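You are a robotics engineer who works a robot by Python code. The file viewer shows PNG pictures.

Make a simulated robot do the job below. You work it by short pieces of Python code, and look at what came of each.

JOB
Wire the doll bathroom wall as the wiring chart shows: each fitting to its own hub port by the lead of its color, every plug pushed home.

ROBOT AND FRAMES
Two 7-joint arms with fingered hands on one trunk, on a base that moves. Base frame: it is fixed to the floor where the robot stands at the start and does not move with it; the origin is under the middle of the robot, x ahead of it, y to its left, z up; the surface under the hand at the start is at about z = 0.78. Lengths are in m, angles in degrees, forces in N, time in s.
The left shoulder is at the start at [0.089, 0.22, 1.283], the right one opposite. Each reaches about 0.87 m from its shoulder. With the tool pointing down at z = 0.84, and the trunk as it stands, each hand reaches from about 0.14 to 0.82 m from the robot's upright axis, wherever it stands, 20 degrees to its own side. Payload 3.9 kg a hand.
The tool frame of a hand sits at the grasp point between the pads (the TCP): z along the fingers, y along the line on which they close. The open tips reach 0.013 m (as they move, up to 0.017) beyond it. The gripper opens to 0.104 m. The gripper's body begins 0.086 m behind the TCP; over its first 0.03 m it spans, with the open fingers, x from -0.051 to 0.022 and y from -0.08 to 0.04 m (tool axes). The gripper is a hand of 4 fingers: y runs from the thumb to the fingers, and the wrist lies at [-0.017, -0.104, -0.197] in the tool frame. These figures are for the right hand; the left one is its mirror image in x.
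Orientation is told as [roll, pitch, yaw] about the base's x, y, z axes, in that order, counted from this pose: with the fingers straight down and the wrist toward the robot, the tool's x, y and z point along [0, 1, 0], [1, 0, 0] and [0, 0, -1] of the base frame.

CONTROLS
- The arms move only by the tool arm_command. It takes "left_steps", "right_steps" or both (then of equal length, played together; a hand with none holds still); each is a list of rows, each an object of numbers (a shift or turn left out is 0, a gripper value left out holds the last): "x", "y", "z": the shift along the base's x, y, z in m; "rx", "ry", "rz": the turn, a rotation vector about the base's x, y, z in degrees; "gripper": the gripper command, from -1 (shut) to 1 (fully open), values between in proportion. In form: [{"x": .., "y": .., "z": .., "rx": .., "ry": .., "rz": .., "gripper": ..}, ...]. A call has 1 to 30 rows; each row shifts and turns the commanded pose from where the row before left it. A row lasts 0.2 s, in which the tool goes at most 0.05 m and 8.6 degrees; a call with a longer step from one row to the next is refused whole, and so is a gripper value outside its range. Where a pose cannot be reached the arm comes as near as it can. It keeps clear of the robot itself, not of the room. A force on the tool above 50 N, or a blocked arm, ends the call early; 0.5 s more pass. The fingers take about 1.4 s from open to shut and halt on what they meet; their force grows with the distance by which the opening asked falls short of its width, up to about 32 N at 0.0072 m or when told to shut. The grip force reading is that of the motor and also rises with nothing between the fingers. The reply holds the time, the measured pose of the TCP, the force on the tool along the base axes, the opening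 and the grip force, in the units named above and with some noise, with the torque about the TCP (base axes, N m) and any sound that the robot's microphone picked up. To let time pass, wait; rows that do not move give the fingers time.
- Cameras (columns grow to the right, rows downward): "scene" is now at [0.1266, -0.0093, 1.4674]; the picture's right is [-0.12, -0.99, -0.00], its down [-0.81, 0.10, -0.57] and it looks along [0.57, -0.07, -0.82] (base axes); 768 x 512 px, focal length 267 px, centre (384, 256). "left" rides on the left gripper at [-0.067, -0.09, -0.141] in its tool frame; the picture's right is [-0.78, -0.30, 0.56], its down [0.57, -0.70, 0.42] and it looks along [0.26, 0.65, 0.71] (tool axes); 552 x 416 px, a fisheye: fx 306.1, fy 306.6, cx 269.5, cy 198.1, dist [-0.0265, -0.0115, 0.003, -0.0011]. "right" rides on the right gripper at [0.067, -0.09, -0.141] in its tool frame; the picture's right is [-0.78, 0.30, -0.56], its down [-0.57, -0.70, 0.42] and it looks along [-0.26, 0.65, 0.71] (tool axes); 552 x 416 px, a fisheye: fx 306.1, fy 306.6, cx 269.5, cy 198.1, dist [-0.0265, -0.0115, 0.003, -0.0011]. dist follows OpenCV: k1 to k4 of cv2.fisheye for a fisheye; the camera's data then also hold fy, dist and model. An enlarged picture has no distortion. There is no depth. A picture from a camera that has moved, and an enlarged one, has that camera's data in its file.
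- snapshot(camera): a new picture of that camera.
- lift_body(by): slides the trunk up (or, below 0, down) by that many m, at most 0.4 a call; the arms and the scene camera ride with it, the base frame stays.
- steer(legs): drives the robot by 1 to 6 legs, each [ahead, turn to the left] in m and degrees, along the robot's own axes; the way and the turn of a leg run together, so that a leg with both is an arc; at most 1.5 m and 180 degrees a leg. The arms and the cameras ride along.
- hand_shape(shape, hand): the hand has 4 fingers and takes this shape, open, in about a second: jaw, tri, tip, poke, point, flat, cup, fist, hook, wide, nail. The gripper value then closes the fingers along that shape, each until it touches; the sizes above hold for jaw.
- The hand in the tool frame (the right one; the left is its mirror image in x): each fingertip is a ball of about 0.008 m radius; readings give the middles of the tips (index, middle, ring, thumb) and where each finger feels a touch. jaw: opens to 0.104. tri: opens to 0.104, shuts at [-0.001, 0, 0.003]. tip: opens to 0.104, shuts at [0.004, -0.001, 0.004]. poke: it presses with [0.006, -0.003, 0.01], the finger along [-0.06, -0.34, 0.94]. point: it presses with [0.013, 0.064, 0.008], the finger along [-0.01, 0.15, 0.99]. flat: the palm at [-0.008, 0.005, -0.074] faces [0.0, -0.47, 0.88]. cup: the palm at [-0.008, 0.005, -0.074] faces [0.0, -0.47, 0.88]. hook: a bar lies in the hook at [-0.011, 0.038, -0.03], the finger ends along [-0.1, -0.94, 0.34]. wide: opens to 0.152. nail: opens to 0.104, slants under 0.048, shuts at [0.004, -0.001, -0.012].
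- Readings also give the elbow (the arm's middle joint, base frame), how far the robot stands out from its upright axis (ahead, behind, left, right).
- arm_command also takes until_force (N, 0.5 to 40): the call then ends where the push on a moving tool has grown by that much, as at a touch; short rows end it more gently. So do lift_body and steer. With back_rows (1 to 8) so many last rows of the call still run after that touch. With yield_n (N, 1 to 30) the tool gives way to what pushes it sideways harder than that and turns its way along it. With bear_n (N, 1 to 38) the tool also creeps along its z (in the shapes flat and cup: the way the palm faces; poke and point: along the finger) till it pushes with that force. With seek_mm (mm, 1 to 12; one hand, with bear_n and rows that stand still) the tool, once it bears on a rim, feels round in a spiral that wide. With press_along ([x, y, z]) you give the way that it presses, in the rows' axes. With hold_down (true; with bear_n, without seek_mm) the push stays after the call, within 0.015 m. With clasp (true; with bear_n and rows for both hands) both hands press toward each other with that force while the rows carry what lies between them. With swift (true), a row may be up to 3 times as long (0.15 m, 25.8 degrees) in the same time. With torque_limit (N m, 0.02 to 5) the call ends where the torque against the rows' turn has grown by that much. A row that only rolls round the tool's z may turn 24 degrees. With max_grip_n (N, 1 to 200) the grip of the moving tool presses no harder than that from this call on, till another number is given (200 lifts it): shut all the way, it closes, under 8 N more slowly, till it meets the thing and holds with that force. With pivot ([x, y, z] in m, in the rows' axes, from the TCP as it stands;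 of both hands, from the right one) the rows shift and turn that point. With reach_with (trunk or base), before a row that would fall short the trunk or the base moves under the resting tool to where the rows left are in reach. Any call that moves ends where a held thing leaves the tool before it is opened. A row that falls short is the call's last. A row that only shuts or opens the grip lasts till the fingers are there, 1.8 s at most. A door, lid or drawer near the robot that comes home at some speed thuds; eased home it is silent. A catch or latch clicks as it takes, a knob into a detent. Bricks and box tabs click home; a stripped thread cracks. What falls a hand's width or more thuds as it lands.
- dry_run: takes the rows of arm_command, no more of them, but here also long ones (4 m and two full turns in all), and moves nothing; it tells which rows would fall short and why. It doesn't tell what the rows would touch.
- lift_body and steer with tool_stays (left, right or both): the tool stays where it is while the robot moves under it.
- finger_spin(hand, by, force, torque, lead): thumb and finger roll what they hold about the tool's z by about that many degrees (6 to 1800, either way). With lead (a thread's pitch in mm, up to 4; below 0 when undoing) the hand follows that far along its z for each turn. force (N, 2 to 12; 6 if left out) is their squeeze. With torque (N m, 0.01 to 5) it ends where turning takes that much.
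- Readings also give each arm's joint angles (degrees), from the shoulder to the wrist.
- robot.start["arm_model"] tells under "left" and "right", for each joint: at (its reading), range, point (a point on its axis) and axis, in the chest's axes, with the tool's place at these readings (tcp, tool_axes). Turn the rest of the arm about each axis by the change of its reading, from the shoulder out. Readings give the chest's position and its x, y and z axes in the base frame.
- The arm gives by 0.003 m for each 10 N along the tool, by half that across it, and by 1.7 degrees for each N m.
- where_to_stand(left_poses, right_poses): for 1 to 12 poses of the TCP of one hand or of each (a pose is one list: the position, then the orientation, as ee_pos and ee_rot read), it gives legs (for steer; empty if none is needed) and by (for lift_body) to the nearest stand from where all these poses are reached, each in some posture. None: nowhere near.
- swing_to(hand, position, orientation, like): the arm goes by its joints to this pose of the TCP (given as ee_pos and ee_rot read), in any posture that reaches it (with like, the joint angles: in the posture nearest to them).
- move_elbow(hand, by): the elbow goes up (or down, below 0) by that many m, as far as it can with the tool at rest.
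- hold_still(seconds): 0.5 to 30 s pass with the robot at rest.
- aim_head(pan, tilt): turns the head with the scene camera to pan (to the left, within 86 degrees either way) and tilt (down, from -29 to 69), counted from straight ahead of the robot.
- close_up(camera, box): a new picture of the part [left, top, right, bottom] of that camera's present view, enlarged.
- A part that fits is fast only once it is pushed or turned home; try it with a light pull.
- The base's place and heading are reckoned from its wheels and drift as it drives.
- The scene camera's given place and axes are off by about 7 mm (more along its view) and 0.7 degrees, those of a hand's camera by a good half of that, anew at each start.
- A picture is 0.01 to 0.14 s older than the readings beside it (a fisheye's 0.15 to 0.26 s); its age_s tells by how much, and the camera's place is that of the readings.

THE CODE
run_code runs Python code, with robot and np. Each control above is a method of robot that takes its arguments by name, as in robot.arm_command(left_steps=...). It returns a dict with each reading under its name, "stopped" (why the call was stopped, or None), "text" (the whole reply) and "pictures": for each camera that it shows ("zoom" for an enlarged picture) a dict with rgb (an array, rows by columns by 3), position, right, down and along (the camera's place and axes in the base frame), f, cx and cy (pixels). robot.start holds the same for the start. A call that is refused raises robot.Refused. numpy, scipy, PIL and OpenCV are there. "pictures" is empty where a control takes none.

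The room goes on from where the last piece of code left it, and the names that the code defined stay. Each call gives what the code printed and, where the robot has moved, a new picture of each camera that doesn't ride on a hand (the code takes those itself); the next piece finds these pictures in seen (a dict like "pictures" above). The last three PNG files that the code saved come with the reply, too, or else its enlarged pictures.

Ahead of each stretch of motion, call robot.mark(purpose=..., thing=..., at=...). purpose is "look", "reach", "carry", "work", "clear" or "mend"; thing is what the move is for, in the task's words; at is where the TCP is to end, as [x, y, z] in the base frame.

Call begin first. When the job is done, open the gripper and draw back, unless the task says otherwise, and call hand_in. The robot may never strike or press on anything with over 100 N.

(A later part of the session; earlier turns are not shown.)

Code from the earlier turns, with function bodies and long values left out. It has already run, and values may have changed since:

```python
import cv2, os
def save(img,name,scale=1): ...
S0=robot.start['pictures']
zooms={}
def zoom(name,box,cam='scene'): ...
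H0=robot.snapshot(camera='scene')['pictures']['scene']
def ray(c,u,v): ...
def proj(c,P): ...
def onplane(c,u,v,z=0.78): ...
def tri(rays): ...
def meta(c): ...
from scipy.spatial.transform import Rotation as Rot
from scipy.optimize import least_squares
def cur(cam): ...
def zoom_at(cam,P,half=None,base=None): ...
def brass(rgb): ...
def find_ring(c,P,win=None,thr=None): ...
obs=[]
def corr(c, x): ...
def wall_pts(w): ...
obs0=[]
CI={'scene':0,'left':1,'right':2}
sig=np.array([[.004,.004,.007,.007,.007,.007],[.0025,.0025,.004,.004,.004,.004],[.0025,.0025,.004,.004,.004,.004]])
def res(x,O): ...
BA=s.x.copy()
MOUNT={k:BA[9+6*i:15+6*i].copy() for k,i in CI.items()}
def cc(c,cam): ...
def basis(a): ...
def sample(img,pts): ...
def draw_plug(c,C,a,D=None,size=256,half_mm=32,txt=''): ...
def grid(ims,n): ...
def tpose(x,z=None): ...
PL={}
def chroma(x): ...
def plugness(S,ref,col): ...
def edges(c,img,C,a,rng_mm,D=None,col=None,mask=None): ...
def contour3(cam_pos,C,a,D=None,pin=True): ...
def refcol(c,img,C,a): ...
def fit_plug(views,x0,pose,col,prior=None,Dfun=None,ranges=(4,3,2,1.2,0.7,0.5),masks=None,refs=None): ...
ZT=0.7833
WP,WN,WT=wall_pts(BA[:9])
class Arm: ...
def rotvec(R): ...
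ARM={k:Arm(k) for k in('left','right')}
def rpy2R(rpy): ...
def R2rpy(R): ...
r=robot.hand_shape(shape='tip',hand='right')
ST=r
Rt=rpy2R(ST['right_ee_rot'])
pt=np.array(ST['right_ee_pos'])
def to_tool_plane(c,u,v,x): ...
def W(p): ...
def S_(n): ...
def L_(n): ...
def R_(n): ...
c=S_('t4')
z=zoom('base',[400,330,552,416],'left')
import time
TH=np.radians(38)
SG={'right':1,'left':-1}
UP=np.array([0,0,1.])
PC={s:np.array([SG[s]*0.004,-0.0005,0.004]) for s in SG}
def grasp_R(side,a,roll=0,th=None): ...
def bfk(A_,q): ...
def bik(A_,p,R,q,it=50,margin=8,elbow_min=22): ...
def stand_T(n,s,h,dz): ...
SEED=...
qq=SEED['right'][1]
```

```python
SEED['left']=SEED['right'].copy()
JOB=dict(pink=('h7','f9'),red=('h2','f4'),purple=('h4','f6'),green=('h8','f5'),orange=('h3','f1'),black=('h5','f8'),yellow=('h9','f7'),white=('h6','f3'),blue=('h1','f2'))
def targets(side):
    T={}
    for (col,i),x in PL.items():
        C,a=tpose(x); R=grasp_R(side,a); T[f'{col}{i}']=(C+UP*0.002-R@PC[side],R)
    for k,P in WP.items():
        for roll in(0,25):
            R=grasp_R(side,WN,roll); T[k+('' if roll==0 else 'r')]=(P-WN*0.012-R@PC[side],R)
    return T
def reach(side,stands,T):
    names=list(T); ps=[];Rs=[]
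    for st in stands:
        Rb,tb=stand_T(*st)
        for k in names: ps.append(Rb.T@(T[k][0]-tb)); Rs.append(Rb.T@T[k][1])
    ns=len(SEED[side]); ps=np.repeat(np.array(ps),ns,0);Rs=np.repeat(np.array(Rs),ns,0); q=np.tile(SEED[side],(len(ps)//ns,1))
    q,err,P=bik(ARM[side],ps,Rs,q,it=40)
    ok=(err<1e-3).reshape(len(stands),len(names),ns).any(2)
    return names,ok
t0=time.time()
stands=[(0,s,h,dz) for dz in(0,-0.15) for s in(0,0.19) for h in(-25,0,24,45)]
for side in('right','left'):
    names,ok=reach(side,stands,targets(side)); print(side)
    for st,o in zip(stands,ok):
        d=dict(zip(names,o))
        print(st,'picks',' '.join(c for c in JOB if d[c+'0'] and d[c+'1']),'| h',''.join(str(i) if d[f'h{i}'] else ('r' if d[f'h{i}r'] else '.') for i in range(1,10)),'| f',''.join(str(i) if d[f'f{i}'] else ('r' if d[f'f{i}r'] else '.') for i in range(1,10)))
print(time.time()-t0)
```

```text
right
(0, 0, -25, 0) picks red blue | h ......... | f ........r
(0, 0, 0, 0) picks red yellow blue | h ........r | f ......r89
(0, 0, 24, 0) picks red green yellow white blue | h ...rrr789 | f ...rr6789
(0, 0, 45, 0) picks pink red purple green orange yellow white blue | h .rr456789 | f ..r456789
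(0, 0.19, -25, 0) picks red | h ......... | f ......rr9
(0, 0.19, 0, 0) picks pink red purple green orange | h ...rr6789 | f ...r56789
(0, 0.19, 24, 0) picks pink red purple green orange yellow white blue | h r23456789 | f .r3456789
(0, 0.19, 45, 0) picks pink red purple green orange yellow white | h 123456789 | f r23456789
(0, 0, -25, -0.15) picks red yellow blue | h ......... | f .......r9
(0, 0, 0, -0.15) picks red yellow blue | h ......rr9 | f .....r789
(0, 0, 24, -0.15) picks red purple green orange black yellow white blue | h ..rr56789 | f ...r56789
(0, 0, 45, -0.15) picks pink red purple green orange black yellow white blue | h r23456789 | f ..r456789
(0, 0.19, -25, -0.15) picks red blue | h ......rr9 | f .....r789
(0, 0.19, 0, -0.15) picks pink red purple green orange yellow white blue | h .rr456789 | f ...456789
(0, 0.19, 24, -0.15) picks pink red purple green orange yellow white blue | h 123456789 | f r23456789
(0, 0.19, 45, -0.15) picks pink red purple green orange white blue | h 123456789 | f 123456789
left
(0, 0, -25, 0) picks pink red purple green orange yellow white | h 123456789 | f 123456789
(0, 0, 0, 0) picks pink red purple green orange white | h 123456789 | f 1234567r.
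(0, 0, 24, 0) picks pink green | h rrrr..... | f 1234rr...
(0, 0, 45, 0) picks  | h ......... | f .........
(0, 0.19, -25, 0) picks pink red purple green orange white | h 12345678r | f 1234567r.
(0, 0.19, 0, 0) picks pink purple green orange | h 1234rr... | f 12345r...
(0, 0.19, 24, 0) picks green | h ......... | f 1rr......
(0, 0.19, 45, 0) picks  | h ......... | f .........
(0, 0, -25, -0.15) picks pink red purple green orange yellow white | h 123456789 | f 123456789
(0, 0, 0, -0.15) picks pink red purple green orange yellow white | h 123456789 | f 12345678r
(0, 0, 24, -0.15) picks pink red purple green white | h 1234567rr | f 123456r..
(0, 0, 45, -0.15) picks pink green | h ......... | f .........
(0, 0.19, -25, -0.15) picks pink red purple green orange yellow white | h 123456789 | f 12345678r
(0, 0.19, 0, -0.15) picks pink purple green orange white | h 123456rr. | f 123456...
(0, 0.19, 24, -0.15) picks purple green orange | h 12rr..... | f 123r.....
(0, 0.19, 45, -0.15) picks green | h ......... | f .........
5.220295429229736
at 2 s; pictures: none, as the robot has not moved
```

```python
def margins(side,st,T,names):
    Rb,tb=stand_T(*st); out={}
    ps=np.array([Rb.T@(T[k][0]-tb) for k in names]);Rs=np.array([Rb.T@T[k][1] for k in names]); ns=len(SEED[side])
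    best=np.zeros(len(names))
    for em in(22,35,50,65):
        q,err,P=bik(ARM[side],np.repeat(ps,ns,0),np.repeat(Rs,ns,0),np.tile(SEED[side],(len(ps),1)),it=50,elbow_min=em)
        best[(err<1e-3).reshape(-1,ns).any(1)]=em
    return dict(zip(names,best.astype(int).tolist()))
T=targets('right')
for dz in(-0.15,-0.22):
    for h in(24,36,48,58):
        print(dz,h,margins('right',(0,0,h,dz),T,['black0','black1','blue0','blue1','yellow0','white1','red0','h1','h1r','h2','h5','h6','h9','f2r','f7','f8','f9']))
T=targets('left')
for dz in(-0.15,-0.22):
    for h in(-25,-12,0):
        print(dz,h,margins('left',(0,0,h,dz),T,['pink0','pink1','orange0','purple0','green0','yellow1','white1','red0','h1','h3','h8','f1','f2','f7','f9']))
z=zoom('x1',[310,315,370,395]); save(z['rgb'],'a.png')
z=zoom('x2',[490,395,550,440]); save(z['rgb'],'b.png')
```

```text
-0.15 24 {'black0': 35, 'black1': 65, 'blue0': 65, 'blue1': 65, 'yellow0': 65, 'white1': 65, 'red0': 65, 'h1': 0, 'h1r': 0, 'h2': 0, 'h5': 35, 'h6': 65, 'h9': 65, 'f2r': 0, 'f7': 65, 'f8': 65, 'f9': 65}
-0.15 36 {'black0': 35, 'black1': 65, 'blue0': 65, 'blue1': 65, 'yellow0': 65, 'white1': 65, 'red0': 65, 'h1': 0, 'h1r': 35, 'h2': 0, 'h5': 65, 'h6': 65, 'h9': 65, 'f2r': 0, 'f7': 65, 'f8': 65, 'f9': 65}
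-0.15 48 {'black0': 35, 'black1': 65, 'blue0': 65, 'blue1': 65, 'yellow0': 65, 'white1': 65, 'red0': 65, 'h1': 0, 'h1r': 65, 'h2': 50, 'h5': 65, 'h6': 65, 'h9': 65, 'f2r': 35, 'f7': 65, 'f8': 65, 'f9': 65}
-0.15 58 {'black0': 22, 'black1': 50, 'blue0': 65, 'blue1': 65, 'yellow0': 65, 'white1': 65, 'red0': 65, 'h1': 50, 'h1r': 65, 'h2': 65, 'h5': 65, 'h6': 65, 'h9': 65, 'f2r': 50, 'f7': 65, 'f8': 65, 'f9': 65}
-0.22 24 {'black0': 50, 'black1': 65, 'blue0': 65, 'blue1': 65, 'yellow0': 65, 'white1': 65, 'red0': 65, 'h1': 0, 'h1r': 0, 'h2': 0, 'h5': 50, 'h6': 65, 'h9': 65, 'f2r': 0, 'f7': 65, 'f8': 65, 'f9': 65}
-0.22 36 {'black0': 50, 'black1': 65, 'blue0': 65, 'blue1': 65, 'yellow0': 65, 'white1': 65, 'red0': 0, 'h1': 0, 'h1r': 50, 'h2': 0, 'h5': 65, 'h6': 65, 'h9': 65, 'f2r': 0, 'f7': 65, 'f8': 65, 'f9': 65}
-0.22 48 {'black0': 50, 'black1': 65, 'blue0': 65, 'blue1': 65, 'yellow0': 65, 'white1': 65, 'red0': 0, 'h1': 35, 'h1r': 65, 'h2': 50, 'h5': 65, 'h6': 65, 'h9': 65, 'f2r': 35, 'f7': 65, 'f8': 65, 'f9': 65}
-0.22 58 {'black0': 35, 'black1': 65, 'blue0': 65, 'blue1': 65, 'yellow0': 65, 'white1': 65, 'red0': 0, 'h1': 65, 'h1r': 65, 'h2': 65, 'h5': 65, 'h6': 65, 'h9': 65, 'f2r': 50, 'f7': 65, 'f8': 65, 'f9': 65}
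-0.15 -25 {'pink0': 65, 'pink1': 65, 'orange0': 65, 'purple0': 65, 'green0': 65, 'yellow1': 65, 'white1': 65, 'red0': 65, 'h1': 65, 'h3': 65, 'h8': 65, 'f1': 65, 'f2': 65, 'f7': 65, 'f9': 65}
-0.15 -12 {'pink0': 65, 'pink1': 65, 'orange0': 65, 'purple0': 65, 'green0': 65, 'yellow1': 65, 'white1': 65, 'red0': 65, 'h1': 65, 'h3': 65, 'h8': 65, 'f1': 65, 'f2': 65, 'f7': 65, 'f9': 50}
-0.15 0 {'pink0': 65, 'pink1': 65, 'orange0': 65, 'purple0': 65, 'green0': 65, 'yellow1': 65, 'white1': 65, 'red0': 65, 'h1': 65, 'h3': 65, 'h8': 65, 'f1': 65, 'f2': 65, 'f7': 65, 'f9': 0}
-0.22 -25 {'pink0': 65, 'pink1': 65, 'orange0': 65, 'purple0': 65, 'green0': 65, 'yellow1': 65, 'white1': 65, 'red0': 65, 'h1': 65, 'h3': 65, 'h8': 65, 'f1': 65, 'f2': 65, 'f7': 65, 'f9': 50}
-0.22 -12 {'pink0': 65, 'pink1': 65, 'orange0': 65, 'purple0': 65, 'green0': 65, 'yellow1': 65, 'white1': 65, 'red0': 65, 'h1': 65, 'h3': 65, 'h8': 65, 'f1': 65, 'f2': 65, 'f7': 65, 'f9': 35}
-0.22 0 {'pink0': 65, 'pink1': 65, 'orange0': 65, 'purple0': 65, 'green0': 65, 'yellow1': 65, 'white1': 65, 'red0': 65, 'h1': 65, 'h3': 65, 'h8': 65, 'f1': 65, 'f2': 65, 'f7': 50, 'f9': 0}
at 2 s; pictures: a.png, b.png
```

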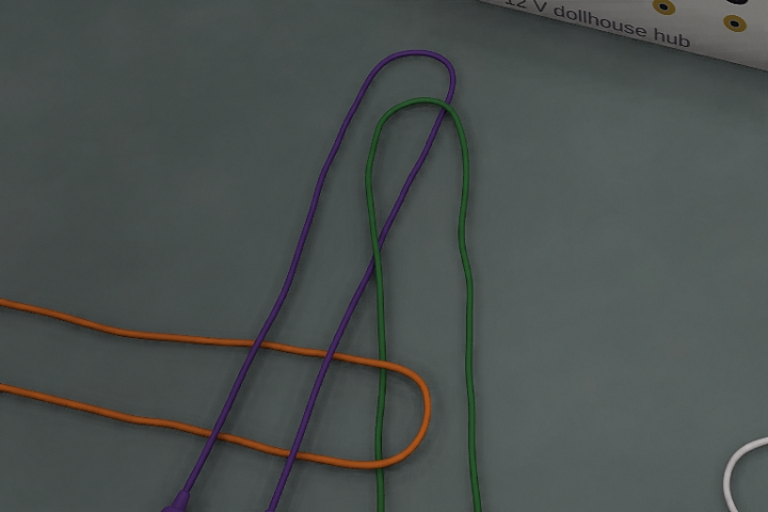

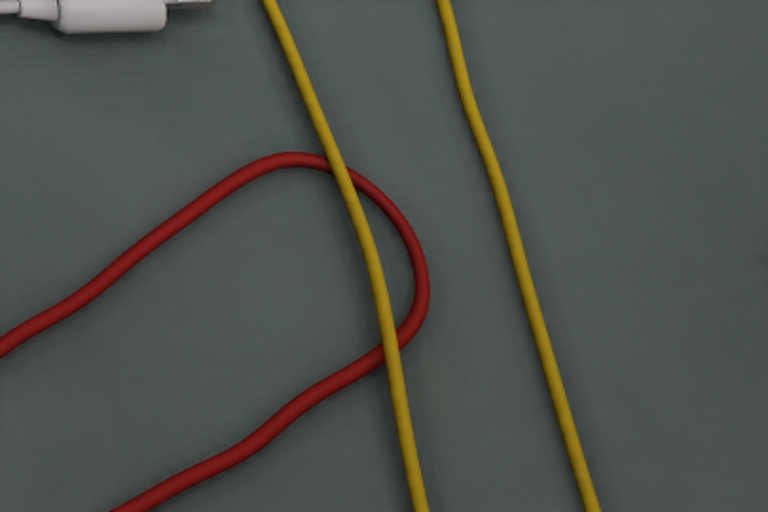

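```python
p,e=tri([ray(cc(S0['right'],'right'),487/1.5,157/1.5),ray(cc(H0,'scene'),494,103)]);print('chart corner',W(p),e)
p,e=tri([ray(cc(S0['left'],'left'),405/1.5,66/1.5),ray(cc(H0,'scene'),349,84)]);print('chart corner',W(p),e)
z=zoom('x1',[520,290,648,375]); save(z['rgb'],'a.png')
for uv in [(100,140),(700,260)]: print(W(onplane(cc(z,'scene'),*uv,ZT)))
from scipy.spatial.transform import Slerp
def pose(side,st=None):
    st=st or ST; return np.array(st[side+'_ee_pos'],float),rpy2R(st[side+'_ee_rot'])
def dense(wps,blend=0.35):
    """polyline through poses, corners rounded; returns dense positions and rotations"""
    P=[np.array(w[0],float) for w in wps];R=[w[1] for w in wps]
    def mix(a,b,t): return a[0]+(b[0]-a[0])*t, Rot.from_rotvec(rotvec(b[1]@a[1].T)*t).as_matrix()@a[1]
    N=len(P);K=list(zip(P,R));out=[K[0]]
    L=[max(np.linalg.norm(P[i+1]-P[i]),0.25*np.linalg.norm(rotvec(R[i+1]@R[i].T)),1e-6) for i in range(N-1)]
    for i in range(1,N):
        if i<N-1:
            b=wps[i][2] if len(wps[i])>2 else 1.0
            a_=mix(K[i],K[i-1],min(0.5,b/L[i-1])); c_=mix(K[i],K[i+1],min(0.5,b/L[i]))
            s0=out[-1]; out+=[mix(s0,a_,t) for t in np.linspace(0,1,12)[1:]]
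            out+=[mix(mix(a_,K[i],t),mix(K[i],c_,t),t) for t in np.linspace(0,1,25)[1:]]
        else:
            s0=out[-1]; out+=[mix(s0,K[i],t) for t in np.linspace(0,1,12)[1:]]
    return out,mix
def timed(wps,vp=0.04,vr=8.0,n=None,ramp0=2.5,ramp1=3.0):
    D,mix=dense(wps)
    d=np.array([max(np.linalg.norm(b[0]-a[0])/vp,np.degrees(np.linalg.norm(rotvec(b[1]@a[1].T)))/vr,1e-9) for a,b in zip(D,D[1:])]); s=np.r_[0,np.cumsum(d)]
    def prof(m): k=np.arange(m)+0.5; return np.minimum(1,np.minimum(k/ramp0+0.12,(m-k)/ramp1+0.05))
    m=1
    while prof(m).sum()<s[-1]: m+=1
    if n: m=max(m,n)
    v=prof(m); ss=np.cumsum(v)/v.sum()*s[-1]; out=[]
    for x in ss:
        i=min(np.searchsorted(s,x,side='right')-1,len(d)-1); out.append(mix(D[i],D[i+1],min(1,(x-s[i])/d[i])))
    return out
def to_rows(start,seq,grip=None):
    rows=[];p,R=start
    for k,(p2,R2) in enumerate(seq):
        d=p2-p;rv=np.degrees(rotvec(R2@R.T)); row=dict(x=d[0],y=d[1],z=d[2],rx=rv[0],ry=rv[1],rz=rv[2]); row={a:round(float(b),5) for a,b in row.items()}
        if grip is not None: row['gripper']=float(grip)
        rows.append(row);p,R=p2,R2
    return rows
def brief(r,side):
    print('t',r['t'],'stop',r['stopped'],'|',side,r[side+'_ee_pos'],r[side+'_ee_rot'],'F',r[side+'_ft_force'],'open',r[side+'_opening'],'grip',r[side+'_grip_force'],'q',r[side+'_joint angles'])
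    known=('t:','left_','right_','trunk','robot x','stands','chest','head')
    ex=[l for l in r['text'].split('\n') if not l.startswith(known) or 'touch' in l or 'mean' in l]
    if ex: print('   ',ex)
def track(side,seq,st=None,q=None):
    st=st or ST; Rb=np.array(st['chest axes']).T; tb=np.array(st['chest position']); q=np.radians(st[side+'_joint angles']) if q is None else q; out=[]
    for p,R in seq:
        q,err=ARM[side].ik(Rb.T@(p-tb),Rb.T@R,q,it=25,null=0.03); out.append((np.degrees(q),err))
    return out
def Wi(n,s,z): return WN*n+WT*s+UP*z
def hd(deg): a=BA[0]+np.radians(deg); return np.array([np.cos(a),np.sin(a),0])
```

```text
chart corner [ 0.9302 -0.0184  1.1089] [np.float64(0.0006389481602070624), np.float64(0.0006389481602068637)]
chart corner [0.9121 0.3939 1.1151] [np.float64(0.0020737075187798027), np.float64(0.002073707518779771)]
[ 0.9063 -0.2696  0.7833]
[ 0.9088 -0.5644  0.7833]
at 2 s; pictures: a.png
```

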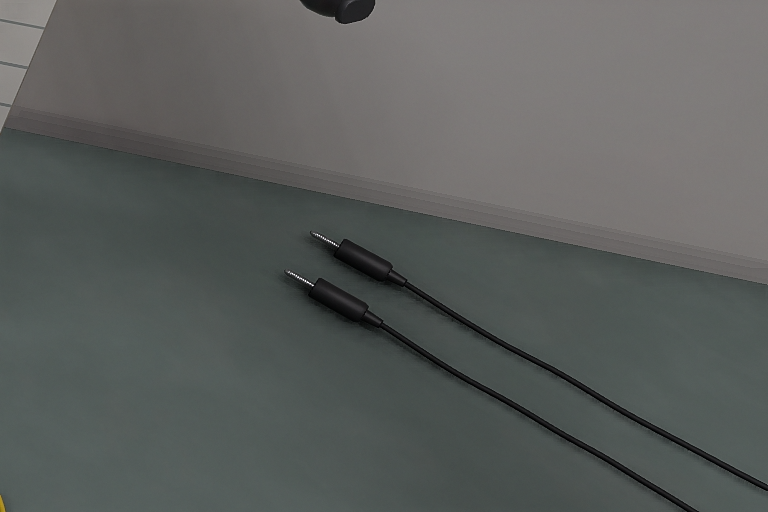

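```python
def gpose(side,C,heading,roll=0,th=None):
    R=grasp_R(side,hd(heading),roll,th); return np.array(C)-R@PC[side],R
def yaw_way(side,C0,h0,C1,h1,zc,r0=0,r1=0,th0=None,th1=None,step=50):
    """poses between two pinch points, turning the heading from h0 to h1 (unwrapped)"""
    n=max(2,int(np.ceil(abs(h1-h0)/step))); out=[]
    th0=TH if th0 is None else th0; th1=TH if th1 is None else th1
    for t in np.linspace(0,1,n+1)[1:-1]:
        C=C0+(C1-C0)*t; C[2]=max(C[2],zc); out.append(gpose(side,C,h0+(h1-h0)*t,r0+(r1-r0)*t,th0+(th1-th0)*t))
    return out
def plug_head(x): return (np.degrees(x[2]-BA[0])+180)%360-180
def sim(side,stand,q,legs,start):
    Rb,tb=stand_T(*stand); st={'chest axes':Rb.T,'chest position':tb}
    C0,h0,r0,th0=start; q=np.radians(q); 
    for name,C1,h1,r1 in legs:
        wps=[gpose(side,C0,h0,r0,th0)]+yaw_way(side,C0.copy(),h0,C1.copy(),h1,0.86,r0,r1,th0)+[gpose(side,C1,h1,r1)]
        tr=track(side,timed(wps),st,q); Q=np.array([t[0] for t in tr]); q=np.radians(Q[-1])
        lim=np.degrees(ARM[side].lim); mg=np.minimum(Q-lim[:,0],lim[:,1]-Q).min(0)
        P=ARM[side].fk(q)[2]
        print('  %-8s err %.3f'%(name,max(t[1] for t in tr)),'q',np.round(Q[-1]).astype(int),'min margin',int(mg.min()),'j',mg.argmin()+1,'elbow',W(Rb@P[3]+tb).round(2))
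        C0,h0,r0,th0=C1,h1,r1,TH
def pk(col,i,wrap=0): return (col+str(i),tpose(PL[col,i])[0],plug_head(PL[col,i])+wrap,0)
def so(k,roll=0): return (k,WP[k]-WN*0.012,0,roll)
for h,dz in((24,-0.15),(53,-0.12),(53,-0.2)):
    Rb,tb=stand_T(0,0,h,dz); C0=tb+Rb@np.array([0.488,-0.356,-0.079]); print(h,dz)
    sim('right',(0,0,h,dz),ST['right_joint angles'],[pk('white',1),so('h6'),pk('yellow',0),so('h9'),pk('black',1),so('f8'),pk('black',0),so('h5'),pk('blue',0),so('h1',15)],(C0,90+h,0,0.))
```

```text
24 -0.15
  white1   err 0.130 q [-63 144  36  98 -65  80  40] min margin 3 j 1 elbow [ 0.38 -0.28  1.26]
  h6       err 0.231 q [ -63  144   55  104 -104   60   -5] min margin 3 j 1 elbow [ 0.38 -0.28  1.27]
  yellow0  err 0.230 q [-63 144  -4 101  13  65  64] min margin 3 j 1 elbow [ 0.37 -0.3   1.25]
  h9       err 0.160 q [ -63  144   50  103 -107   63   -4] min margin 3 j 1 elbow [ 0.38 -0.28  1.26]
  black1   err 0.151 q [ -63  144   -2   70 -113  -13  -42] min margin 3 j 1 elbow [ 0.37 -0.3   1.25]
  f8       err 0.088 q [ -63  144   56   94 -107   77  -12] min margin 3 j 1 elbow [ 0.38 -0.28  1.27]
  black0   err 0.123 q [ -63  136   14   74 -161    1    6] min margin 3 j 1 elbow [ 0.36 -0.33  1.24]
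  h5       err 0.256 q [ -63  144   57  104 -103   59   -4] min margin 3 j 1 elbow [ 0.38 -0.28  1.27]
  blue0    err 0.243 q [ -63  103   17   92 -161  -29  -61] min margin 3 j 1 elbow [ 0.25 -0.44  1.19]
  h1       err 0.072 q [  84  -10  -48    5 -161   83  -15] min margin 3 j 1 elbow [0.34 0.07 1.09]
53 -0.12
  white1   err 0.038 q [-63 144  -1  95 -46  68  36] min margin 3 j 1 elbow [ 0.47 -0.08  1.28]
  h6       err 0.096 q [-63 144  31  94 -95  67   9] min margin 3 j 1 elbow [ 0.47 -0.07  1.29]
  yellow0  err 0.095 q [-28 119 -67 104  13  66  48] min margin 3 j 1 elbow [ 0.44 -0.23  1.26]
  h9       err 0.000 q [  66   84  -96   96 -124   92   11] min margin 3 j 6 elbow [ 0.51 -0.12  1.18]
  black1   err 0.028 q [  20   88 -133   31  -90  -45  -42] min margin 3 j 3 elbow [ 0.47 -0.23  1.12]
  f8       err 0.000 q [  36  110  -65  126   56  -95 -165] min margin 4 j 7 elbow [ 0.46 -0.22  1.24]
  black0   err 0.044 q [  -3   81  -56   14 -161  -38  -22] min margin 3 j 4 elbow [ 0.45 -0.24  1.08]
  h5       err 0.108 q [ -63  144   31  113   77  -69 -151] min margin 3 j 1 elbow [ 0.47 -0.07  1.29]
  blue0    err 0.097 q [-26 110 -86  83 -97 -72 -96] min margin 3 j 1 elbow [ 0.44 -0.26  1.23]
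  h1       err 0.000 q [  63   39  -77   62   51  -97 -160] min margin 3 j 7 elbow [0.47 0.07 1.07]
53 -0.2
  white1   err 0.000 q [-60 133   9  92 -58  88  41] min margin 3 j 6 elbow [ 0.47 -0.13  1.2 ]
  h6       err 0.055 q [-63 144  39  90 -95  80   5] min margin 3 j 1 elbow [ 0.47 -0.06  1.21]
  yellow0  err 0.054 q [-62  46  41  98 -66 103 108] min margin 3 j 1 elbow [ 0.23 -0.37  1.  ]
  h9       err 0.000 q [-61 143  27  94 -97  78   9] min margin 3 j 6 elbow [ 0.47 -0.07  1.21]
  black1   err 0.000 q [  40  104 -137   44 -109  -42  -40] min margin 3 j 3 elbow [ 0.46 -0.23  1.12]
  f8       err 0.000 q [  49  115  -57  109 -117   99  -13] min margin 9 j 2 elbow [ 0.44 -0.23  1.19]
  black0   err 0.000 q [   8   95 -100   24 -125  -44  -24] min margin 11 j 2 elbow [ 0.46 -0.24  1.07]
  h5       err 0.000 q [  75   66  -86   79 -121  107    3] min margin 8 j 6 elbow [ 0.52 -0.02  1.1 ]
  blue0    err 0.111 q [   6  125 -115   91 -107  -71  -91] min margin 3 j 2 elbow [ 0.41 -0.24  1.22]
  h1       err 0.134 q [ -63  144   46  107   81  -66 -151] min margin 3 j 1 elbow [ 0.46 -0.06  1.21]
at 2 s; pictures: none, as the robot has not moved
```

```python
rng=np.random.default_rng(0)
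def qcost(A_,q,P=None):
    d=np.degrees(np.minimum(q-A_.lim[:,0],A_.lim[:,1]-q)); d[...,3]=np.minimum(d[...,3],np.degrees(q[...,3])-12)
    return d
def btrack(A_,seq,q,iters=4):
    """seq in chest frame; q: (n,7). null-space pull away from limits and to a low shoulder"""
    lo=A_.lim[:,0]+np.radians(1);hi=A_.lim[:,1]-np.radians(1); mid=A_.lim.mean(1);hw=(A_.lim[:,1]-A_.lim[:,0])/2
    Q=[];E=[];EL=[]
    for p,R in seq:
        for it in range(iters):
            tp,tR,P,A=bfk(A_,q); e=np.concatenate([p-tp,0.25*Rot.from_matrix(R@tR.transpose(0,2,1)).as_rotvec()],1); err=np.linalg.norm(e,axis=1)
            J=np.concatenate([np.cross(A,tp[:,None]-P),0.25*A],2).transpose(0,2,1); Jt=J.transpose(0,2,1); JJ=J@Jt
            dq=(Jt@np.linalg.solve(JJ+1e-4*np.eye(6),e[...,None]))[...,0]
            if it<iters-2:
                g=-0.06*((q-mid)/hw)**7/hw; g[:,1]-=0.015*(q[:,1]-np.radians(40))
                dq+=g-(Jt@np.linalg.solve(JJ+1e-7*np.eye(6),J@g[...,None]))[...,0]
            dq*=np.minimum(1,0.15/(np.abs(dq).max(1)+1e-9))[:,None]; q=np.clip(q+dq,lo,hi)
        Q.append(q);E.append(err);EL.append(P[:,3])
    return np.array(Q),np.array(E),np.array(EL)
def postures(side,Rb,tb,seq,n=160):
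    A_=ARM[side]; sq=[(Rb.T@(p-tb),Rb.T@R) for p,R in seq]
    q=rng.uniform(A_.lim[:,0],A_.lim[:,1],(n,7)); q[:,0]=rng.uniform(-0.5,1.7,n); q[:,1]=rng.uniform(0,1.6,n)
    q,err,P=bik(A_,np.tile(sq[0][0],(n,1)),np.tile(sq[0][1],(n,1,1)),q,it=60,margin=4,elbow_min=15); q=q[err<1e-3]
    if not len(q): return []
    Q,E,EL=btrack(A_,sq,q); mg=qcost(A_,Q).min((0,2)); step=np.degrees(np.abs(np.diff(Q,axis=0)).max((0,2))) if len(Q)>1 else mg*0
    elz=(EL@Rb.T+tb)[...,2].min(0); ely=(-SG[side]*EL[...,1]).min(0)
    sc=np.where(E.max(0)<2e-3,np.minimum(mg,30),-100*E.max(0))-0.4*np.maximum(0,step-14)-0.15*np.maximum(0,np.degrees(Q[:,:,1].max(0))-75)-300*np.maximum(0,0.92-elz)-200*np.maximum(0,0.13-ely)
    o=np.argsort(-sc); return [dict(sc=round(sc[i],1),mg=round(mg[i]),step=round(step[i]),q0=np.degrees(Q[0,i]),q1=np.degrees(Q[-1,i]),elz=round(elz[i],2),Q=np.degrees(Q[:,i])) for i in o]
def carry_seq(side,C0,h0,C1,h1,roll):
    up=C0+UP*0.05; pre=C1-WN*0.06+UP*0.02
    return timed([gpose(side,C0,h0),gpose(side,up,h0)]+yaw_way(side,up.copy(),h0,pre.copy(),h1,0.87,0,roll)+[gpose(side,pre,h1,roll),gpose(side,C1,h1,roll)])
def show(side,stand,C0,h0,k,roll,name=''):
    Rb,tb=stand_T(*stand); o=postures(side,Rb,tb,carry_seq(side,C0,h0,WP[k]-WN*0.012,0,roll))
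    if not o: print('  ',name,k,roll,'none');return
    b=o[0]; print('  ',name,round(h0),k,'roll',roll,'sc',b['sc'],'mg',b['mg'],'step',b['step'],np.round(b['q0']).astype(int),np.round(b['q1']).astype(int),b['elz'])
t0=time.time()
for stand in [(0,0,24,-0.2),(0,0,40,-0.2),(0,0,53,-0.2),(0,0,53,-0.28)]:
    print(stand)
    for col,i,k,roll in [('black',1,'f8',30),('black',0,'h5',30),('blue',0,'h1',30),('blue',0,'h1',40),('white',1,'f2',60),('white',1,'f2',85)]:
        _,C,h,_=pk(col,i); show('right',stand,C,h,k,roll,col)
print(time.time()-t0)
```

```text
(0, 0, 24, -0.2)
   black 60 f8 roll 30 sc 1.3 mg 5 step 23 [  11   63   11   47  -96   42 -165] [  43   60  -18   97 -140  106  -25] 0.95
   black 60 h5 roll 30 sc -14.8 mg 1 step 20 [ 21  67  -7  54  77 -39  37] [  47    9  -33   73    2 -103  171] 0.88
   blue 94 h1 roll 30 sc -27.0 mg 1 step 29 [-58  67  40 117 110 -36  10] [ 83  -8 -72  20  47 -80 171] 0.92
   blue 94 h1 roll 40 sc -10.4 mg 4 step 21 [ -15  131  -45  100 -127  -41  -76] [  81    0  -38   20 -156   75   -9] 0.96
   white -71 f2 roll 60 sc -13.9 mg 3 step 19 [  86   59 -102   97  110 -111 -111] [  98   -1  -92   24   86  -59 -167] 1.09
   white -71 f2 roll 85 sc 16.7 mg 17 step 9 [ 106   48 -130   94  126  -95 -120] [ 102   21 -112   61   76  -25 -125] 1.14
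(0, 0, 40, -0.2)
   black 60 f8 roll 30 sc -8.4 mg 1 step 21 [-31  69  29  73  81 -34  45] [   7   69    2  122   42 -109  171] 0.98
   black 60 h5 roll 30 sc -23.5 mg 11 step 14 [ 11  51  58  54  43 -61  17] [ 33  -8   8  85 -39 -99 145] 0.81
   blue 94 h1 roll 30 sc -14.5 mg 1 step 14 [  57  142 -118  103 -157  -39  -64] [  75   30  -63   46 -134   90    1] 1.04
   blue 94 h1 roll 40 sc -13.6 mg 1 step 14 [  47  139 -113  102 -147  -42  -71] [  69   35  -55   57 -136   86    6] 1.02
   white -71 f2 roll 60 sc 12.4 mg 13 step 7 [ 105   78 -134  110  117  -96 -114] [ 102   39 -108   71   84  -54 -142] 1.17
   white -71 f2 roll 85 sc 13.3 mg 14 step 8 [ 101   80 -129  110  115  -98 -113] [  97   51 -111   85   54  -31 -107] 1.16
(0, 0, 53, -0.2)
   black 60 f8 roll 30 sc 13.6 mg 14 step 13 [ 25  53 108  59   5 -77 -10] [ 70  -6  80 114 -67 -85  78] 0.93
   black 60 h5 roll 30 sc -23.7 mg 1 step 18 [  -1   98  -83   28 -134  -41  -23] [-65 146  37  85 -87  59  18] 1.08
   blue 94 h1 roll 30 sc -32.3 mg 1 step 14 [  71   79  137   89  -65 -107  -88] [120   1 146  81  24  37 -30] 1.11
   blue 94 h1 roll 40 sc -32.1 mg 1 step 25 [  18  130 -122   92 -113  -68  -88] [ -65  146   46   89   88  -54 -136] 1.21
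   white -71 f2 roll 60 sc 4.8 mg 9 step 6 [  98  102 -136   97  -77  100   48] [  99   62 -106   66  -91   57   20] 1.16
   white -71 f2 roll 85 sc 5.1 mg 10 step 9 [  94  102 -133   97  -78  101   48] [  96   72 -106   79 -103   31   42] 1.16
(0, 0, 53, -0.28)
   black 60 f8 roll 30 sc 20.9 mg 21 step 12 [ 41  63 111  60 -13 -83 -14] [ 77   1  75 110 -75 -91  76] 0.92
   black 60 h5 roll 30 sc -28.2 mg 1 step 17 [ 52  85 142  33 -53 -65 -21] [ 116  -20  133   97 -114  -47  121] 1.01
   blue 94 h1 roll 30 sc -33.6 mg 1 step 22 [  90   79  116   92  -71 -111  -85] [ 114  -15  140   70 -137  -54  152] 1.06
   blue 94 h1 roll 40 sc -30.1 mg 1 step 19 [  90   79  116   92  -71 -111  -85] [ 116  -16  141   76 -126  -48  146] 1.07
   white -71 f2 roll 60 sc -15.9 mg 1 step 11 [   9  117  -29  121  118 -111 -113] [  79   63  -66   86   64  -81 -147] 1.03
   white -71 f2 roll 85 sc -11.8 mg 1 step 11 [   9  117  -29  121  118 -111 -113] [  56   67  -46   98   49  -63 -134] 0.97
10.283960342407227
at 2 s; pictures: none, as the robot has not moved
```

```python
def cloud(side,Rb,tb,p,R,n=200):
    A_=ARM[side]; q=rng.uniform(A_.lim[:,0],A_.lim[:,1],(n,7)); q[:,0]=rng.uniform(-0.7,2.0,n); q[:,1]=rng.uniform(-0.2,1.9,n)
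    q,err,P=bik(A_,np.tile(Rb.T@(p-tb),(n,1)),np.tile(Rb.T@R,(n,1,1)),q,it=50,margin=2,elbow_min=14); ok=err<1e-3
    q=q[ok];EL=P[ok,3]; ez=(EL@Rb.T+tb)[:,2]; good=(ez>0.90)&(-SG[side]*EL[:,1]>0.10)
    return q[good],qcost(A_,q[good]).min(1) if good.any() else np.array([]),ez[good]
t0=time.time()
for dz in(-0.1,-0.2):
  for roll in(0,30):
    print('dz',dz,'roll',roll,' columns: socket s - robot s')
    offs=(-0.3,-0.2,-0.1,0,0.1,0.19,0.27,0.34); print('      ',offs)
    for h in(0,15,30,45,60,90):
        row=[]
        for o in offs:
            Rb,tb=stand_T(0,WP['h5']@WT-o,h,dz); q,m,ez=cloud('right',Rb,tb,*gpose('right',WP['h5']-WN*0.012,0,roll),n=70)
            row.append('%4d'%m.max() if len(m) else '   .')
        print('%4d'%h,' '.join(row))
print(time.time()-t0)
```

```text
dz -0.1 roll 0  columns: socket s - robot s
       (-0.3, -0.2, -0.1, 0, 0.1, 0.19, 0.27, 0.34)
   0   35   27   36   22    .    .    .    .
  15   34   34   32   29   20    .    .    .
  30   29   26   29   27   28   18    .    .
  45   27   28   29   27   26   17   16    .
  60   32   32   36   32   29   21   23   20
  90   25   33   27   25   31   38   33   29
dz -0.1 roll 30  columns: socket s - robot s
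       (-0.3, -0.2, -0.1, 0, 0.1, 0.19, 0.27, 0.34)
   0   44   46   39   45   25    .    .    .
  15   47   42   42   44   42   25    .    .
  30   42   39   37   37   42   46   26    .
  45   36   30   36   39   43   38   40   30
  60   35   31   25   33   40   40   43   40
  90   32   33   40   27   28   25   34   44
dz -0.2 roll 0  columns: socket s - robot s
       (-0.3, -0.2, -0.1, 0, 0.1, 0.19, 0.27, 0.34)
   0   31   34   30   16    .    .    .    .
  15   32   32   28   28   21    .    .    .
  30   31   28   25   26   24   17    .    .
  45   25   28   27   24   20   20   21    .
  60   33   29   21   23   22   20   21   18
  90   40   39   30   24   25   28   26   28
dz -0.2 roll 30  columns: socket s - robot s
       (-0.3, -0.2, -0.1, 0, 0.1, 0.19, 0.27, 0.34)
   0   50   50   51   47   34    .    .    .
  15   49   46   49   43   31   36    .    .
  30   29   40   37   44   42   39   37   12
  45   38   30   29   34   40   31   39   35
  60   32   31   27   22   33   38   33   35
  90   25   26   26   33   29   31   25   30
25.566529035568237
at 2 s; pictures: none, as the robot has not moved
```

```python
def showb(side,stand,C0,h0,k,roll,name='',top=2):
    Rb,tb=stand_T(*stand); seq=carry_seq(side,C0,h0,WP[k]-WN*0.012,0,roll)
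    o=postures(side,Rb,tb,seq[::-1],n=200)
    for b in o: b['q0'],b['q1']=b['q1'],b['q0']
    o=sorted(o+postures(side,Rb,tb,seq,n=200),key=lambda b:-b['sc']); shown=[]
    for b in o:
        if any(np.abs(b['q1']-s_).max()<50 for s_ in shown): continue
        shown.append(b['q1']); print('  ',name,round(h0),k,'roll',roll,'sc',b['sc'],'mg',b['mg'],'step',b['step'],np.round(b['q0']).astype(int),np.round(b['q1']).astype(int),b['elz'])
        if len(shown)>=top: break
Rb,tb=stand_T(0,0,45,-0.15)
for name,ps in [('h5',gpose('right',WP['h5']-WN*0.012,0,30)),('h1',gpose('right',WP['h1']-WN*0.012,0,35)),('black1',gpose('right',*pk('black',1)[1:3])),('blue0',gpose('right',*pk('blue',0)[1:3]))]:
    q,m,ez=cloud('right',Rb,tb,*ps,n=300); print(name); shown=[]
    for i in np.argsort(-m):
        if m[i]<5 or any(np.abs(q[i]-s_).max()<0.7 for s_ in shown): continue
        shown.append(q[i]); print('   ',np.round(np.degrees(q[i])).astype(int),int(m[i]),round(ez[i],2))
```

```text
h5
    [  84   66 -103   85 -111   72   21] 43 1.17
    [  82   68 -107  105   61  -74 -139] 32 1.16
    [  55   65  -62   86 -130   87   12] 28 1.08
    [  48   64  -65  103   45  -91 -152] 20 1.06
    [  31   47  -21   90 -158  101   -7] 5 0.97
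h1
    [  81   41  -91   54 -110   73   14] 41 1.12
    [  90   41 -114   77   77  -66 -141] 31 1.16
    [  61   37  -51   57 -143   87    5] 20 1.04
    [  64   40  -74   74   49  -86 -151] 20 1.05
    [ 44  -6  23  71 140  90 -33] 17 0.93
    [  99   33 -134   53  -74   57   15] 13 1.18
    [ 49 -13  21  55 -46 -84 162] 10 0.95
black1
    [-12  46  53  65  59 -50  24] 52 0.94
    [-16 100 -55  67  80  23 101] 46 1.15
    [ 23  41  91  58  18 -69  -5] 46 0.94
    [ 19 102 -98  67  88  28 100] 44 1.16
    [  27   99 -100   45 -131  -30  -38] 32 1.15
    [-37  73  20  65 103 -21  32] 28 1.06
    [-38  83 -11  57  21  17 135] 27 1.09
    [-39  86   5  60 144 -16   9] 20 1.11
    [ 50  58 131  47 -27 -65 -31] 16 1.05
    [-34  73   3  48 -19  23 159] 12 1.05
    [  -7   99  -53   48 -151  -25  -30] 12 1.14
    [  13   41  100   48 -152   64  162] 9 0.93
    [161 127 135  53  59  23 112] 9 1.13
    [  51   94 -141   42 -110  -37  -43] 6 1.14
blue0
    [-38  14  66 112  83 -76  -3] 28 0.9
    [  -7  120  -90   91 -108  -62  -94] 26 1.24
    [ 143  101  115   83 -103  -66  -95] 26 1.24
    [-14 122 -87 112  84  63  63] 24 1.25
    [  36  123 -124   91 -120  -55  -90] 22 1.24
    [148 100 108 105  86  66  62] 21 1.25
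    [  32  125 -127  111   73   54   65] 19 1.25
    [-48 122 -57  89 -97 -68 -95] 18 1.23
    [-43  19  60  90 -84  70 155] 16 0.93
    [  64   58  140   90  -49 -109  -86] 5 1.09
    [104  90 142 107  95  78  62] 5 1.22
at 2 s; pictures: none, as the robot has not moved
```

```python
OBS=[(0,)+o for o in obs+obs0]   # (stand, camera, socket, camera data, pixel)
EP=0
robot.mark(purpose='reach',thing='blue lead',at=[0.585,-0.161,1.197])
r=robot.steer(legs=[[0,21]]); brief(r,'right'); print(r['robot x, y, heading'])
r=robot.aim_head(pan=-42,tilt=40); ST=r; EP=1
def look_sockets(cams,ep=None,names=None,pts=None,check=True):
    ep=EP if ep is None else ep; pts=pts or WP; out=[];crops=[]
    for cam in cams:
        b=cur(cam)
        for k,P in pts.items():
            if names and k not in names: continue
            cb=cc(b,cam); d=P-cb['position']
            if d@cb['along']<0.03 or d@WN<0.15*np.linalg.norm(d): continue
            u,v=proj(cb,P)[0]
            if not(10<u<b['rgb'].shape[1]-10 and 10<v<b['rgb'].shape[0]-10): continue
            c=zoom_at(cam,P,base=cb); c2=cc(c,cam); f=find_ring(c2,P)
            if f is None: continue
            e1=proj(c2,P+WT*0.001)[0]-proj(c2,P)[0]; e2=proj(c2,P+UP*0.001)[0]-proj(c2,P)[0]
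            rad=np.sqrt(f[1]/np.pi/abs(e1[0]*e2[1]-e1[1]*e2[0]))
            out.append(((ep,cam,k,meta(c),f[0]),rad))
            h=int(np.linalg.norm(e1)*9+4); cr=cv2.resize(cv2.getRectSubPix(c['rgb'],(2*h+1,2*h+1),(float(f[0][0]),float(f[0][1]))),(82,82),interpolation=cv2.INTER_CUBIC)
            cv2.drawMarker(cr,(41,41),(255,0,0),cv2.MARKER_CROSS,6); cv2.putText(cr,f'{cam[0]}{k} {rad:.1f}',(0,10),0,0.38,(0,0,255)); crops.append(cr)
    if crops and check: save(grid(crops,12),'rings.png')
    return out
o1=look_sockets(['scene','left','right'])
print([(o[1][0]+o[2],round(r_,1)) for o,r_ in o1])
```

```text
t 4.1 stop None | right [0.5856, -0.1546, 1.1959] [-0.1, 0.0, 21.6] F [-0.5, -0.4, -0.9] open 0.098 grip 0.1 q [-10.2, 93.6, 28.9, 109.0, -91.5, 71.5, -161.0]
[0.0006, -0.0005, 21.5]
[('sf1', np.float64(5.7)), ('sh1', np.float64(5.7)), ('sf2', np.float64(5.7)), ('sh2', np.float64(5.7)), ('sf3', np.float64(5.8)), ('sh3', np.float64(5.6)), ('sf4', np.float64(5.7)), ('sh4', np.float64(5.7)), ('sf5', np.float64(5.8)), ('sh5', np.float64(5.7)), ('sf6', np.float64(5.7)), ('sh6', np.float64(5.6)), ('sf7', np.float64(5.8)), ('sh7', np.float64(5.7)), ('sf8', np.float64(5.7)), ('sh8', np.float64(5.7)), ('sf9', np.float64(5.8)), ('sh9', np.float64(5.7)), ('lf1', np.float64(5.6)), ('lh1', np.float64(5.3)), ('lf2', np.float64(5.6)), ('lh2', np.float64(5.3)), ('lf3', np.float64(5.5)), ('lh3', np.float64(5.1)), ('lf4', np.float64(5.3)), ('lh4', np.float64(5.2)), ('lf5', np.float64(5.4)), ('lh5', np.float64(5.2)), ('rf1', np.float64(5.5)), ('rh1', np.float64(5.5)), ('rf2', np.float64(5.6)), ('rh2', np.float64(5.5)), ('rf3', np.float64(5.8)), ('rh3', np.float64(5.4)), ('rf4', np.float64(5.8)), ('rh4', np.float64(5.5)), ('rf5', np.float64(5.8)), ('rh5', np.float64(5.5)), ('rf6', np.float64(5.8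)), ('rh6', np.float64(5.5)), ('rf7', np.float64(7.9)), ('rh7', np.float64(5.5)), ('rf8', np.float64(5.8)), ('rh8', np.float64(5.6)), ('rh9', np.float64(5.5))]
at 6 s; pictures: scene, rings.png
```

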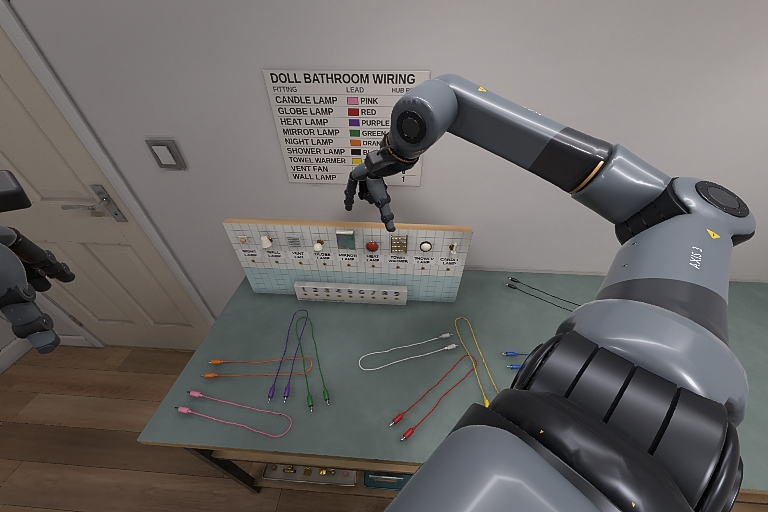

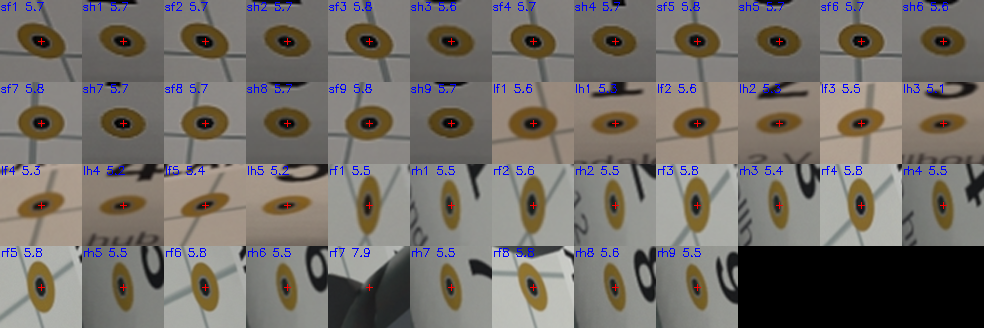

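```python
def keep(o,lo=5.0,hi=6.2): return [a for a,r_ in o if lo<r_<hi]
OBS+=keep(o1)
r=robot.lift_body(by=-0.17); ST=r; brief(r,'right'); print(r['chest position'],r['robot x, y, heading'])
o2=look_sockets(['scene','left','right']); OBS+=keep(o2)
def ep_T(e): return Rot.from_euler('z',e[2]).as_matrix(),np.array([e[0],e[1],0])
def groups(O):
    G={}
    for ep,cam,k,c,uv in O:
        key=(ep,cam)+tuple(np.round(np.r_[c['position'],c['along'],c['right']],3)); G.setdefault(key,[]).append((k,c,uv))
    out=[]
    for key,L in G.items():
        c=L[0][1]; xy=np.array([[(uv[0]+0.5-c_['cx'])/c_['f'],(uv[1]+0.5-c_['cy'])/c_['f']] for k,c_,uv in L])
        out.append((key[0],key[1],c,[k for k,_,_ in L],xy,np.array([c_['f'] for _,c_,_ in L])))
    return out
def bundle(O,x0=None,sp=0.0003,sr=0.0006,verbose=True):
    global BA,MOUNT,WP,WN,WT,EPX,YAW
    G=groups(O); ne=max(g[0] for g in G); ng=len(G)
    def un(x): return x[:9],x[9:27].reshape(3,6),np.vstack([np.zeros(3),x[27:27+3*ne].reshape(-1,3)]),x[27+3*ne:].reshape(-1,6)
    def f(x):
        w,m,e,v=un(x); pts,_,_=wall_pts(w); r=[]
        for (ep,cam,c,ks,xy,fs),vv in zip(G,v):
            c2=corr(c,m[CI[cam]]+vv); Re,te=ep_T(e[ep]); P=np.array([pts[k] for k in ks])@Re.T+te-c2['position']
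            Q=np.stack([P@c2['right'],P@c2['down']],1)/(P@c2['along'])[:,None]
            r.append(((Q-xy)*fs[:,None]/0.4).ravel())
        return np.concatenate(r+[(m/sig).ravel(),(e[1:]/[0.02,0.02,0.03]).ravel(),(v/[sp,sp,sp,sr,sr,sr]).ravel()])
    x=np.r_[BA[:27],np.array([EPX.get(i,np.zeros(3)) for i in range(1,ne+1)]).ravel(),np.zeros(6*ng)]
    s=least_squares(f,x,x_scale=1e-3,loss='soft_l1',max_nfev=25); w,m,e,v=un(s.x)
    BA=s.x[:27].copy(); MOUNT={k:m[i].copy() for k,i in CI.items()}; EPX={i:e[i] for i in range(ne+1)}
    set_stand(EP)
    if verbose:
        sd=np.sqrt(np.diag(np.linalg.inv(s.jac.T@s.jac))); n=sum(len(g[3]) for g in G)*2
        print('wall',np.degrees(w[0]).round(3),w[1:],'\n  sd',sd[1:9]); print('mounts\n',m,'\n sd\n',sd[9:27].reshape(3,6)); print('stands',e[1:]); print('rms px',np.sqrt((s.fun[:n]**2).mean())*0.4,'max',np.abs(s.fun[:n]).max()*0.4)
        print('view offsets mm/mrad'); [print('  ',g[0],g[1],len(g[3]),(vv*1000).round(2)) for g,vv in list(zip(G,v))[-8:]]
def set_stand(ep):
    global WP,WN,WT,YAW
    pts,n,t=wall_pts(BA[:9]); Re,te=ep_T(EPX[ep]); WP={k:Re@p+te for k,p in pts.items()}; WN=Re@n; WT=Re@t; YAW=BA[0]+EPX[ep][2]
def hd(deg): a=YAW+np.radians(deg); return np.array([np.cos(a),np.sin(a),0])
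def plug_head(x): return (np.degrees(x[2]-YAW)+180)%360-180
EPX={0:np.zeros(3)}
t0=time.time(); bundle(OBS); print(time.time()-t0)
```

```text
t 8.4 stop None | right [0.5871, -0.1547, 1.0258] [-0.1, 0.0, 21.6] F [0.6, -1.0, -0.5] open 0.098 grip 0.0 q [-10.3, 93.8, 29.0, 109.0, -91.5, 71.5, -161.0]
[-0.0001, -0.0004, 1.1017] [0.0006, -0.0005, 21.5]
wall -24.068 [0.7308 0.1878 0.9343 0.0754 0.7071 0.1877 0.8171 0.0377] 
  sd [0.0017 0.0012 0.0021 0.0002 0.0017 0.0013 0.0022 0.0001]
mounts
 [[ 0.0029  0.0059  0.0045  0.0049 -0.0028 -0.0004]
 [ 0.0002 -0.0008  0.0005 -0.0013  0.0116  0.0028]
 [-0.0053 -0.0006 -0.0008  0.0066 -0.0005  0.0008]] 
 sd
 [[0.0012 0.0013 0.0014 0.0014 0.0015 0.0013]
 [0.0014 0.0013 0.0016 0.0017 0.0014 0.0017]
 [0.0013 0.0013 0.0017 0.0014 0.0017 0.0015]]
stands [[-0.0006  0.0001 -0.0003]]
rms px 3.447373741866325 max 45.060100724677994
view offsets mm/mrad
   0 right 18 [-0.54 -0.02 -0.3   0.17 -0.85 -0.18]
   0 scene 18 [ 0.02  0.05 -0.08 -0.08 -0.02  0.07]
   1 scene 18 [ 0.01  0.06 -0.06 -0.17 -0.01 -0.04]
   1 left 10 [-0.18  0.08 -0.2  -0.22  0.12 -0.21]
   1 right 16 [ 0.14  0.73 -0.05 -0.9   1.82  0.12]
   1 scene 18 [-0.01 -0.14  0.02  0.28  0.06 -0.01]
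   1 left 7 [-0.02  0.24  0.05 -0.18 -0.39  0.77]
   1 right 14 [ 0.11 -0.58  0.5   0.57 -0.09  0.07]
4.402430295944214
at 8 s; pictures: scene, rings.png
```

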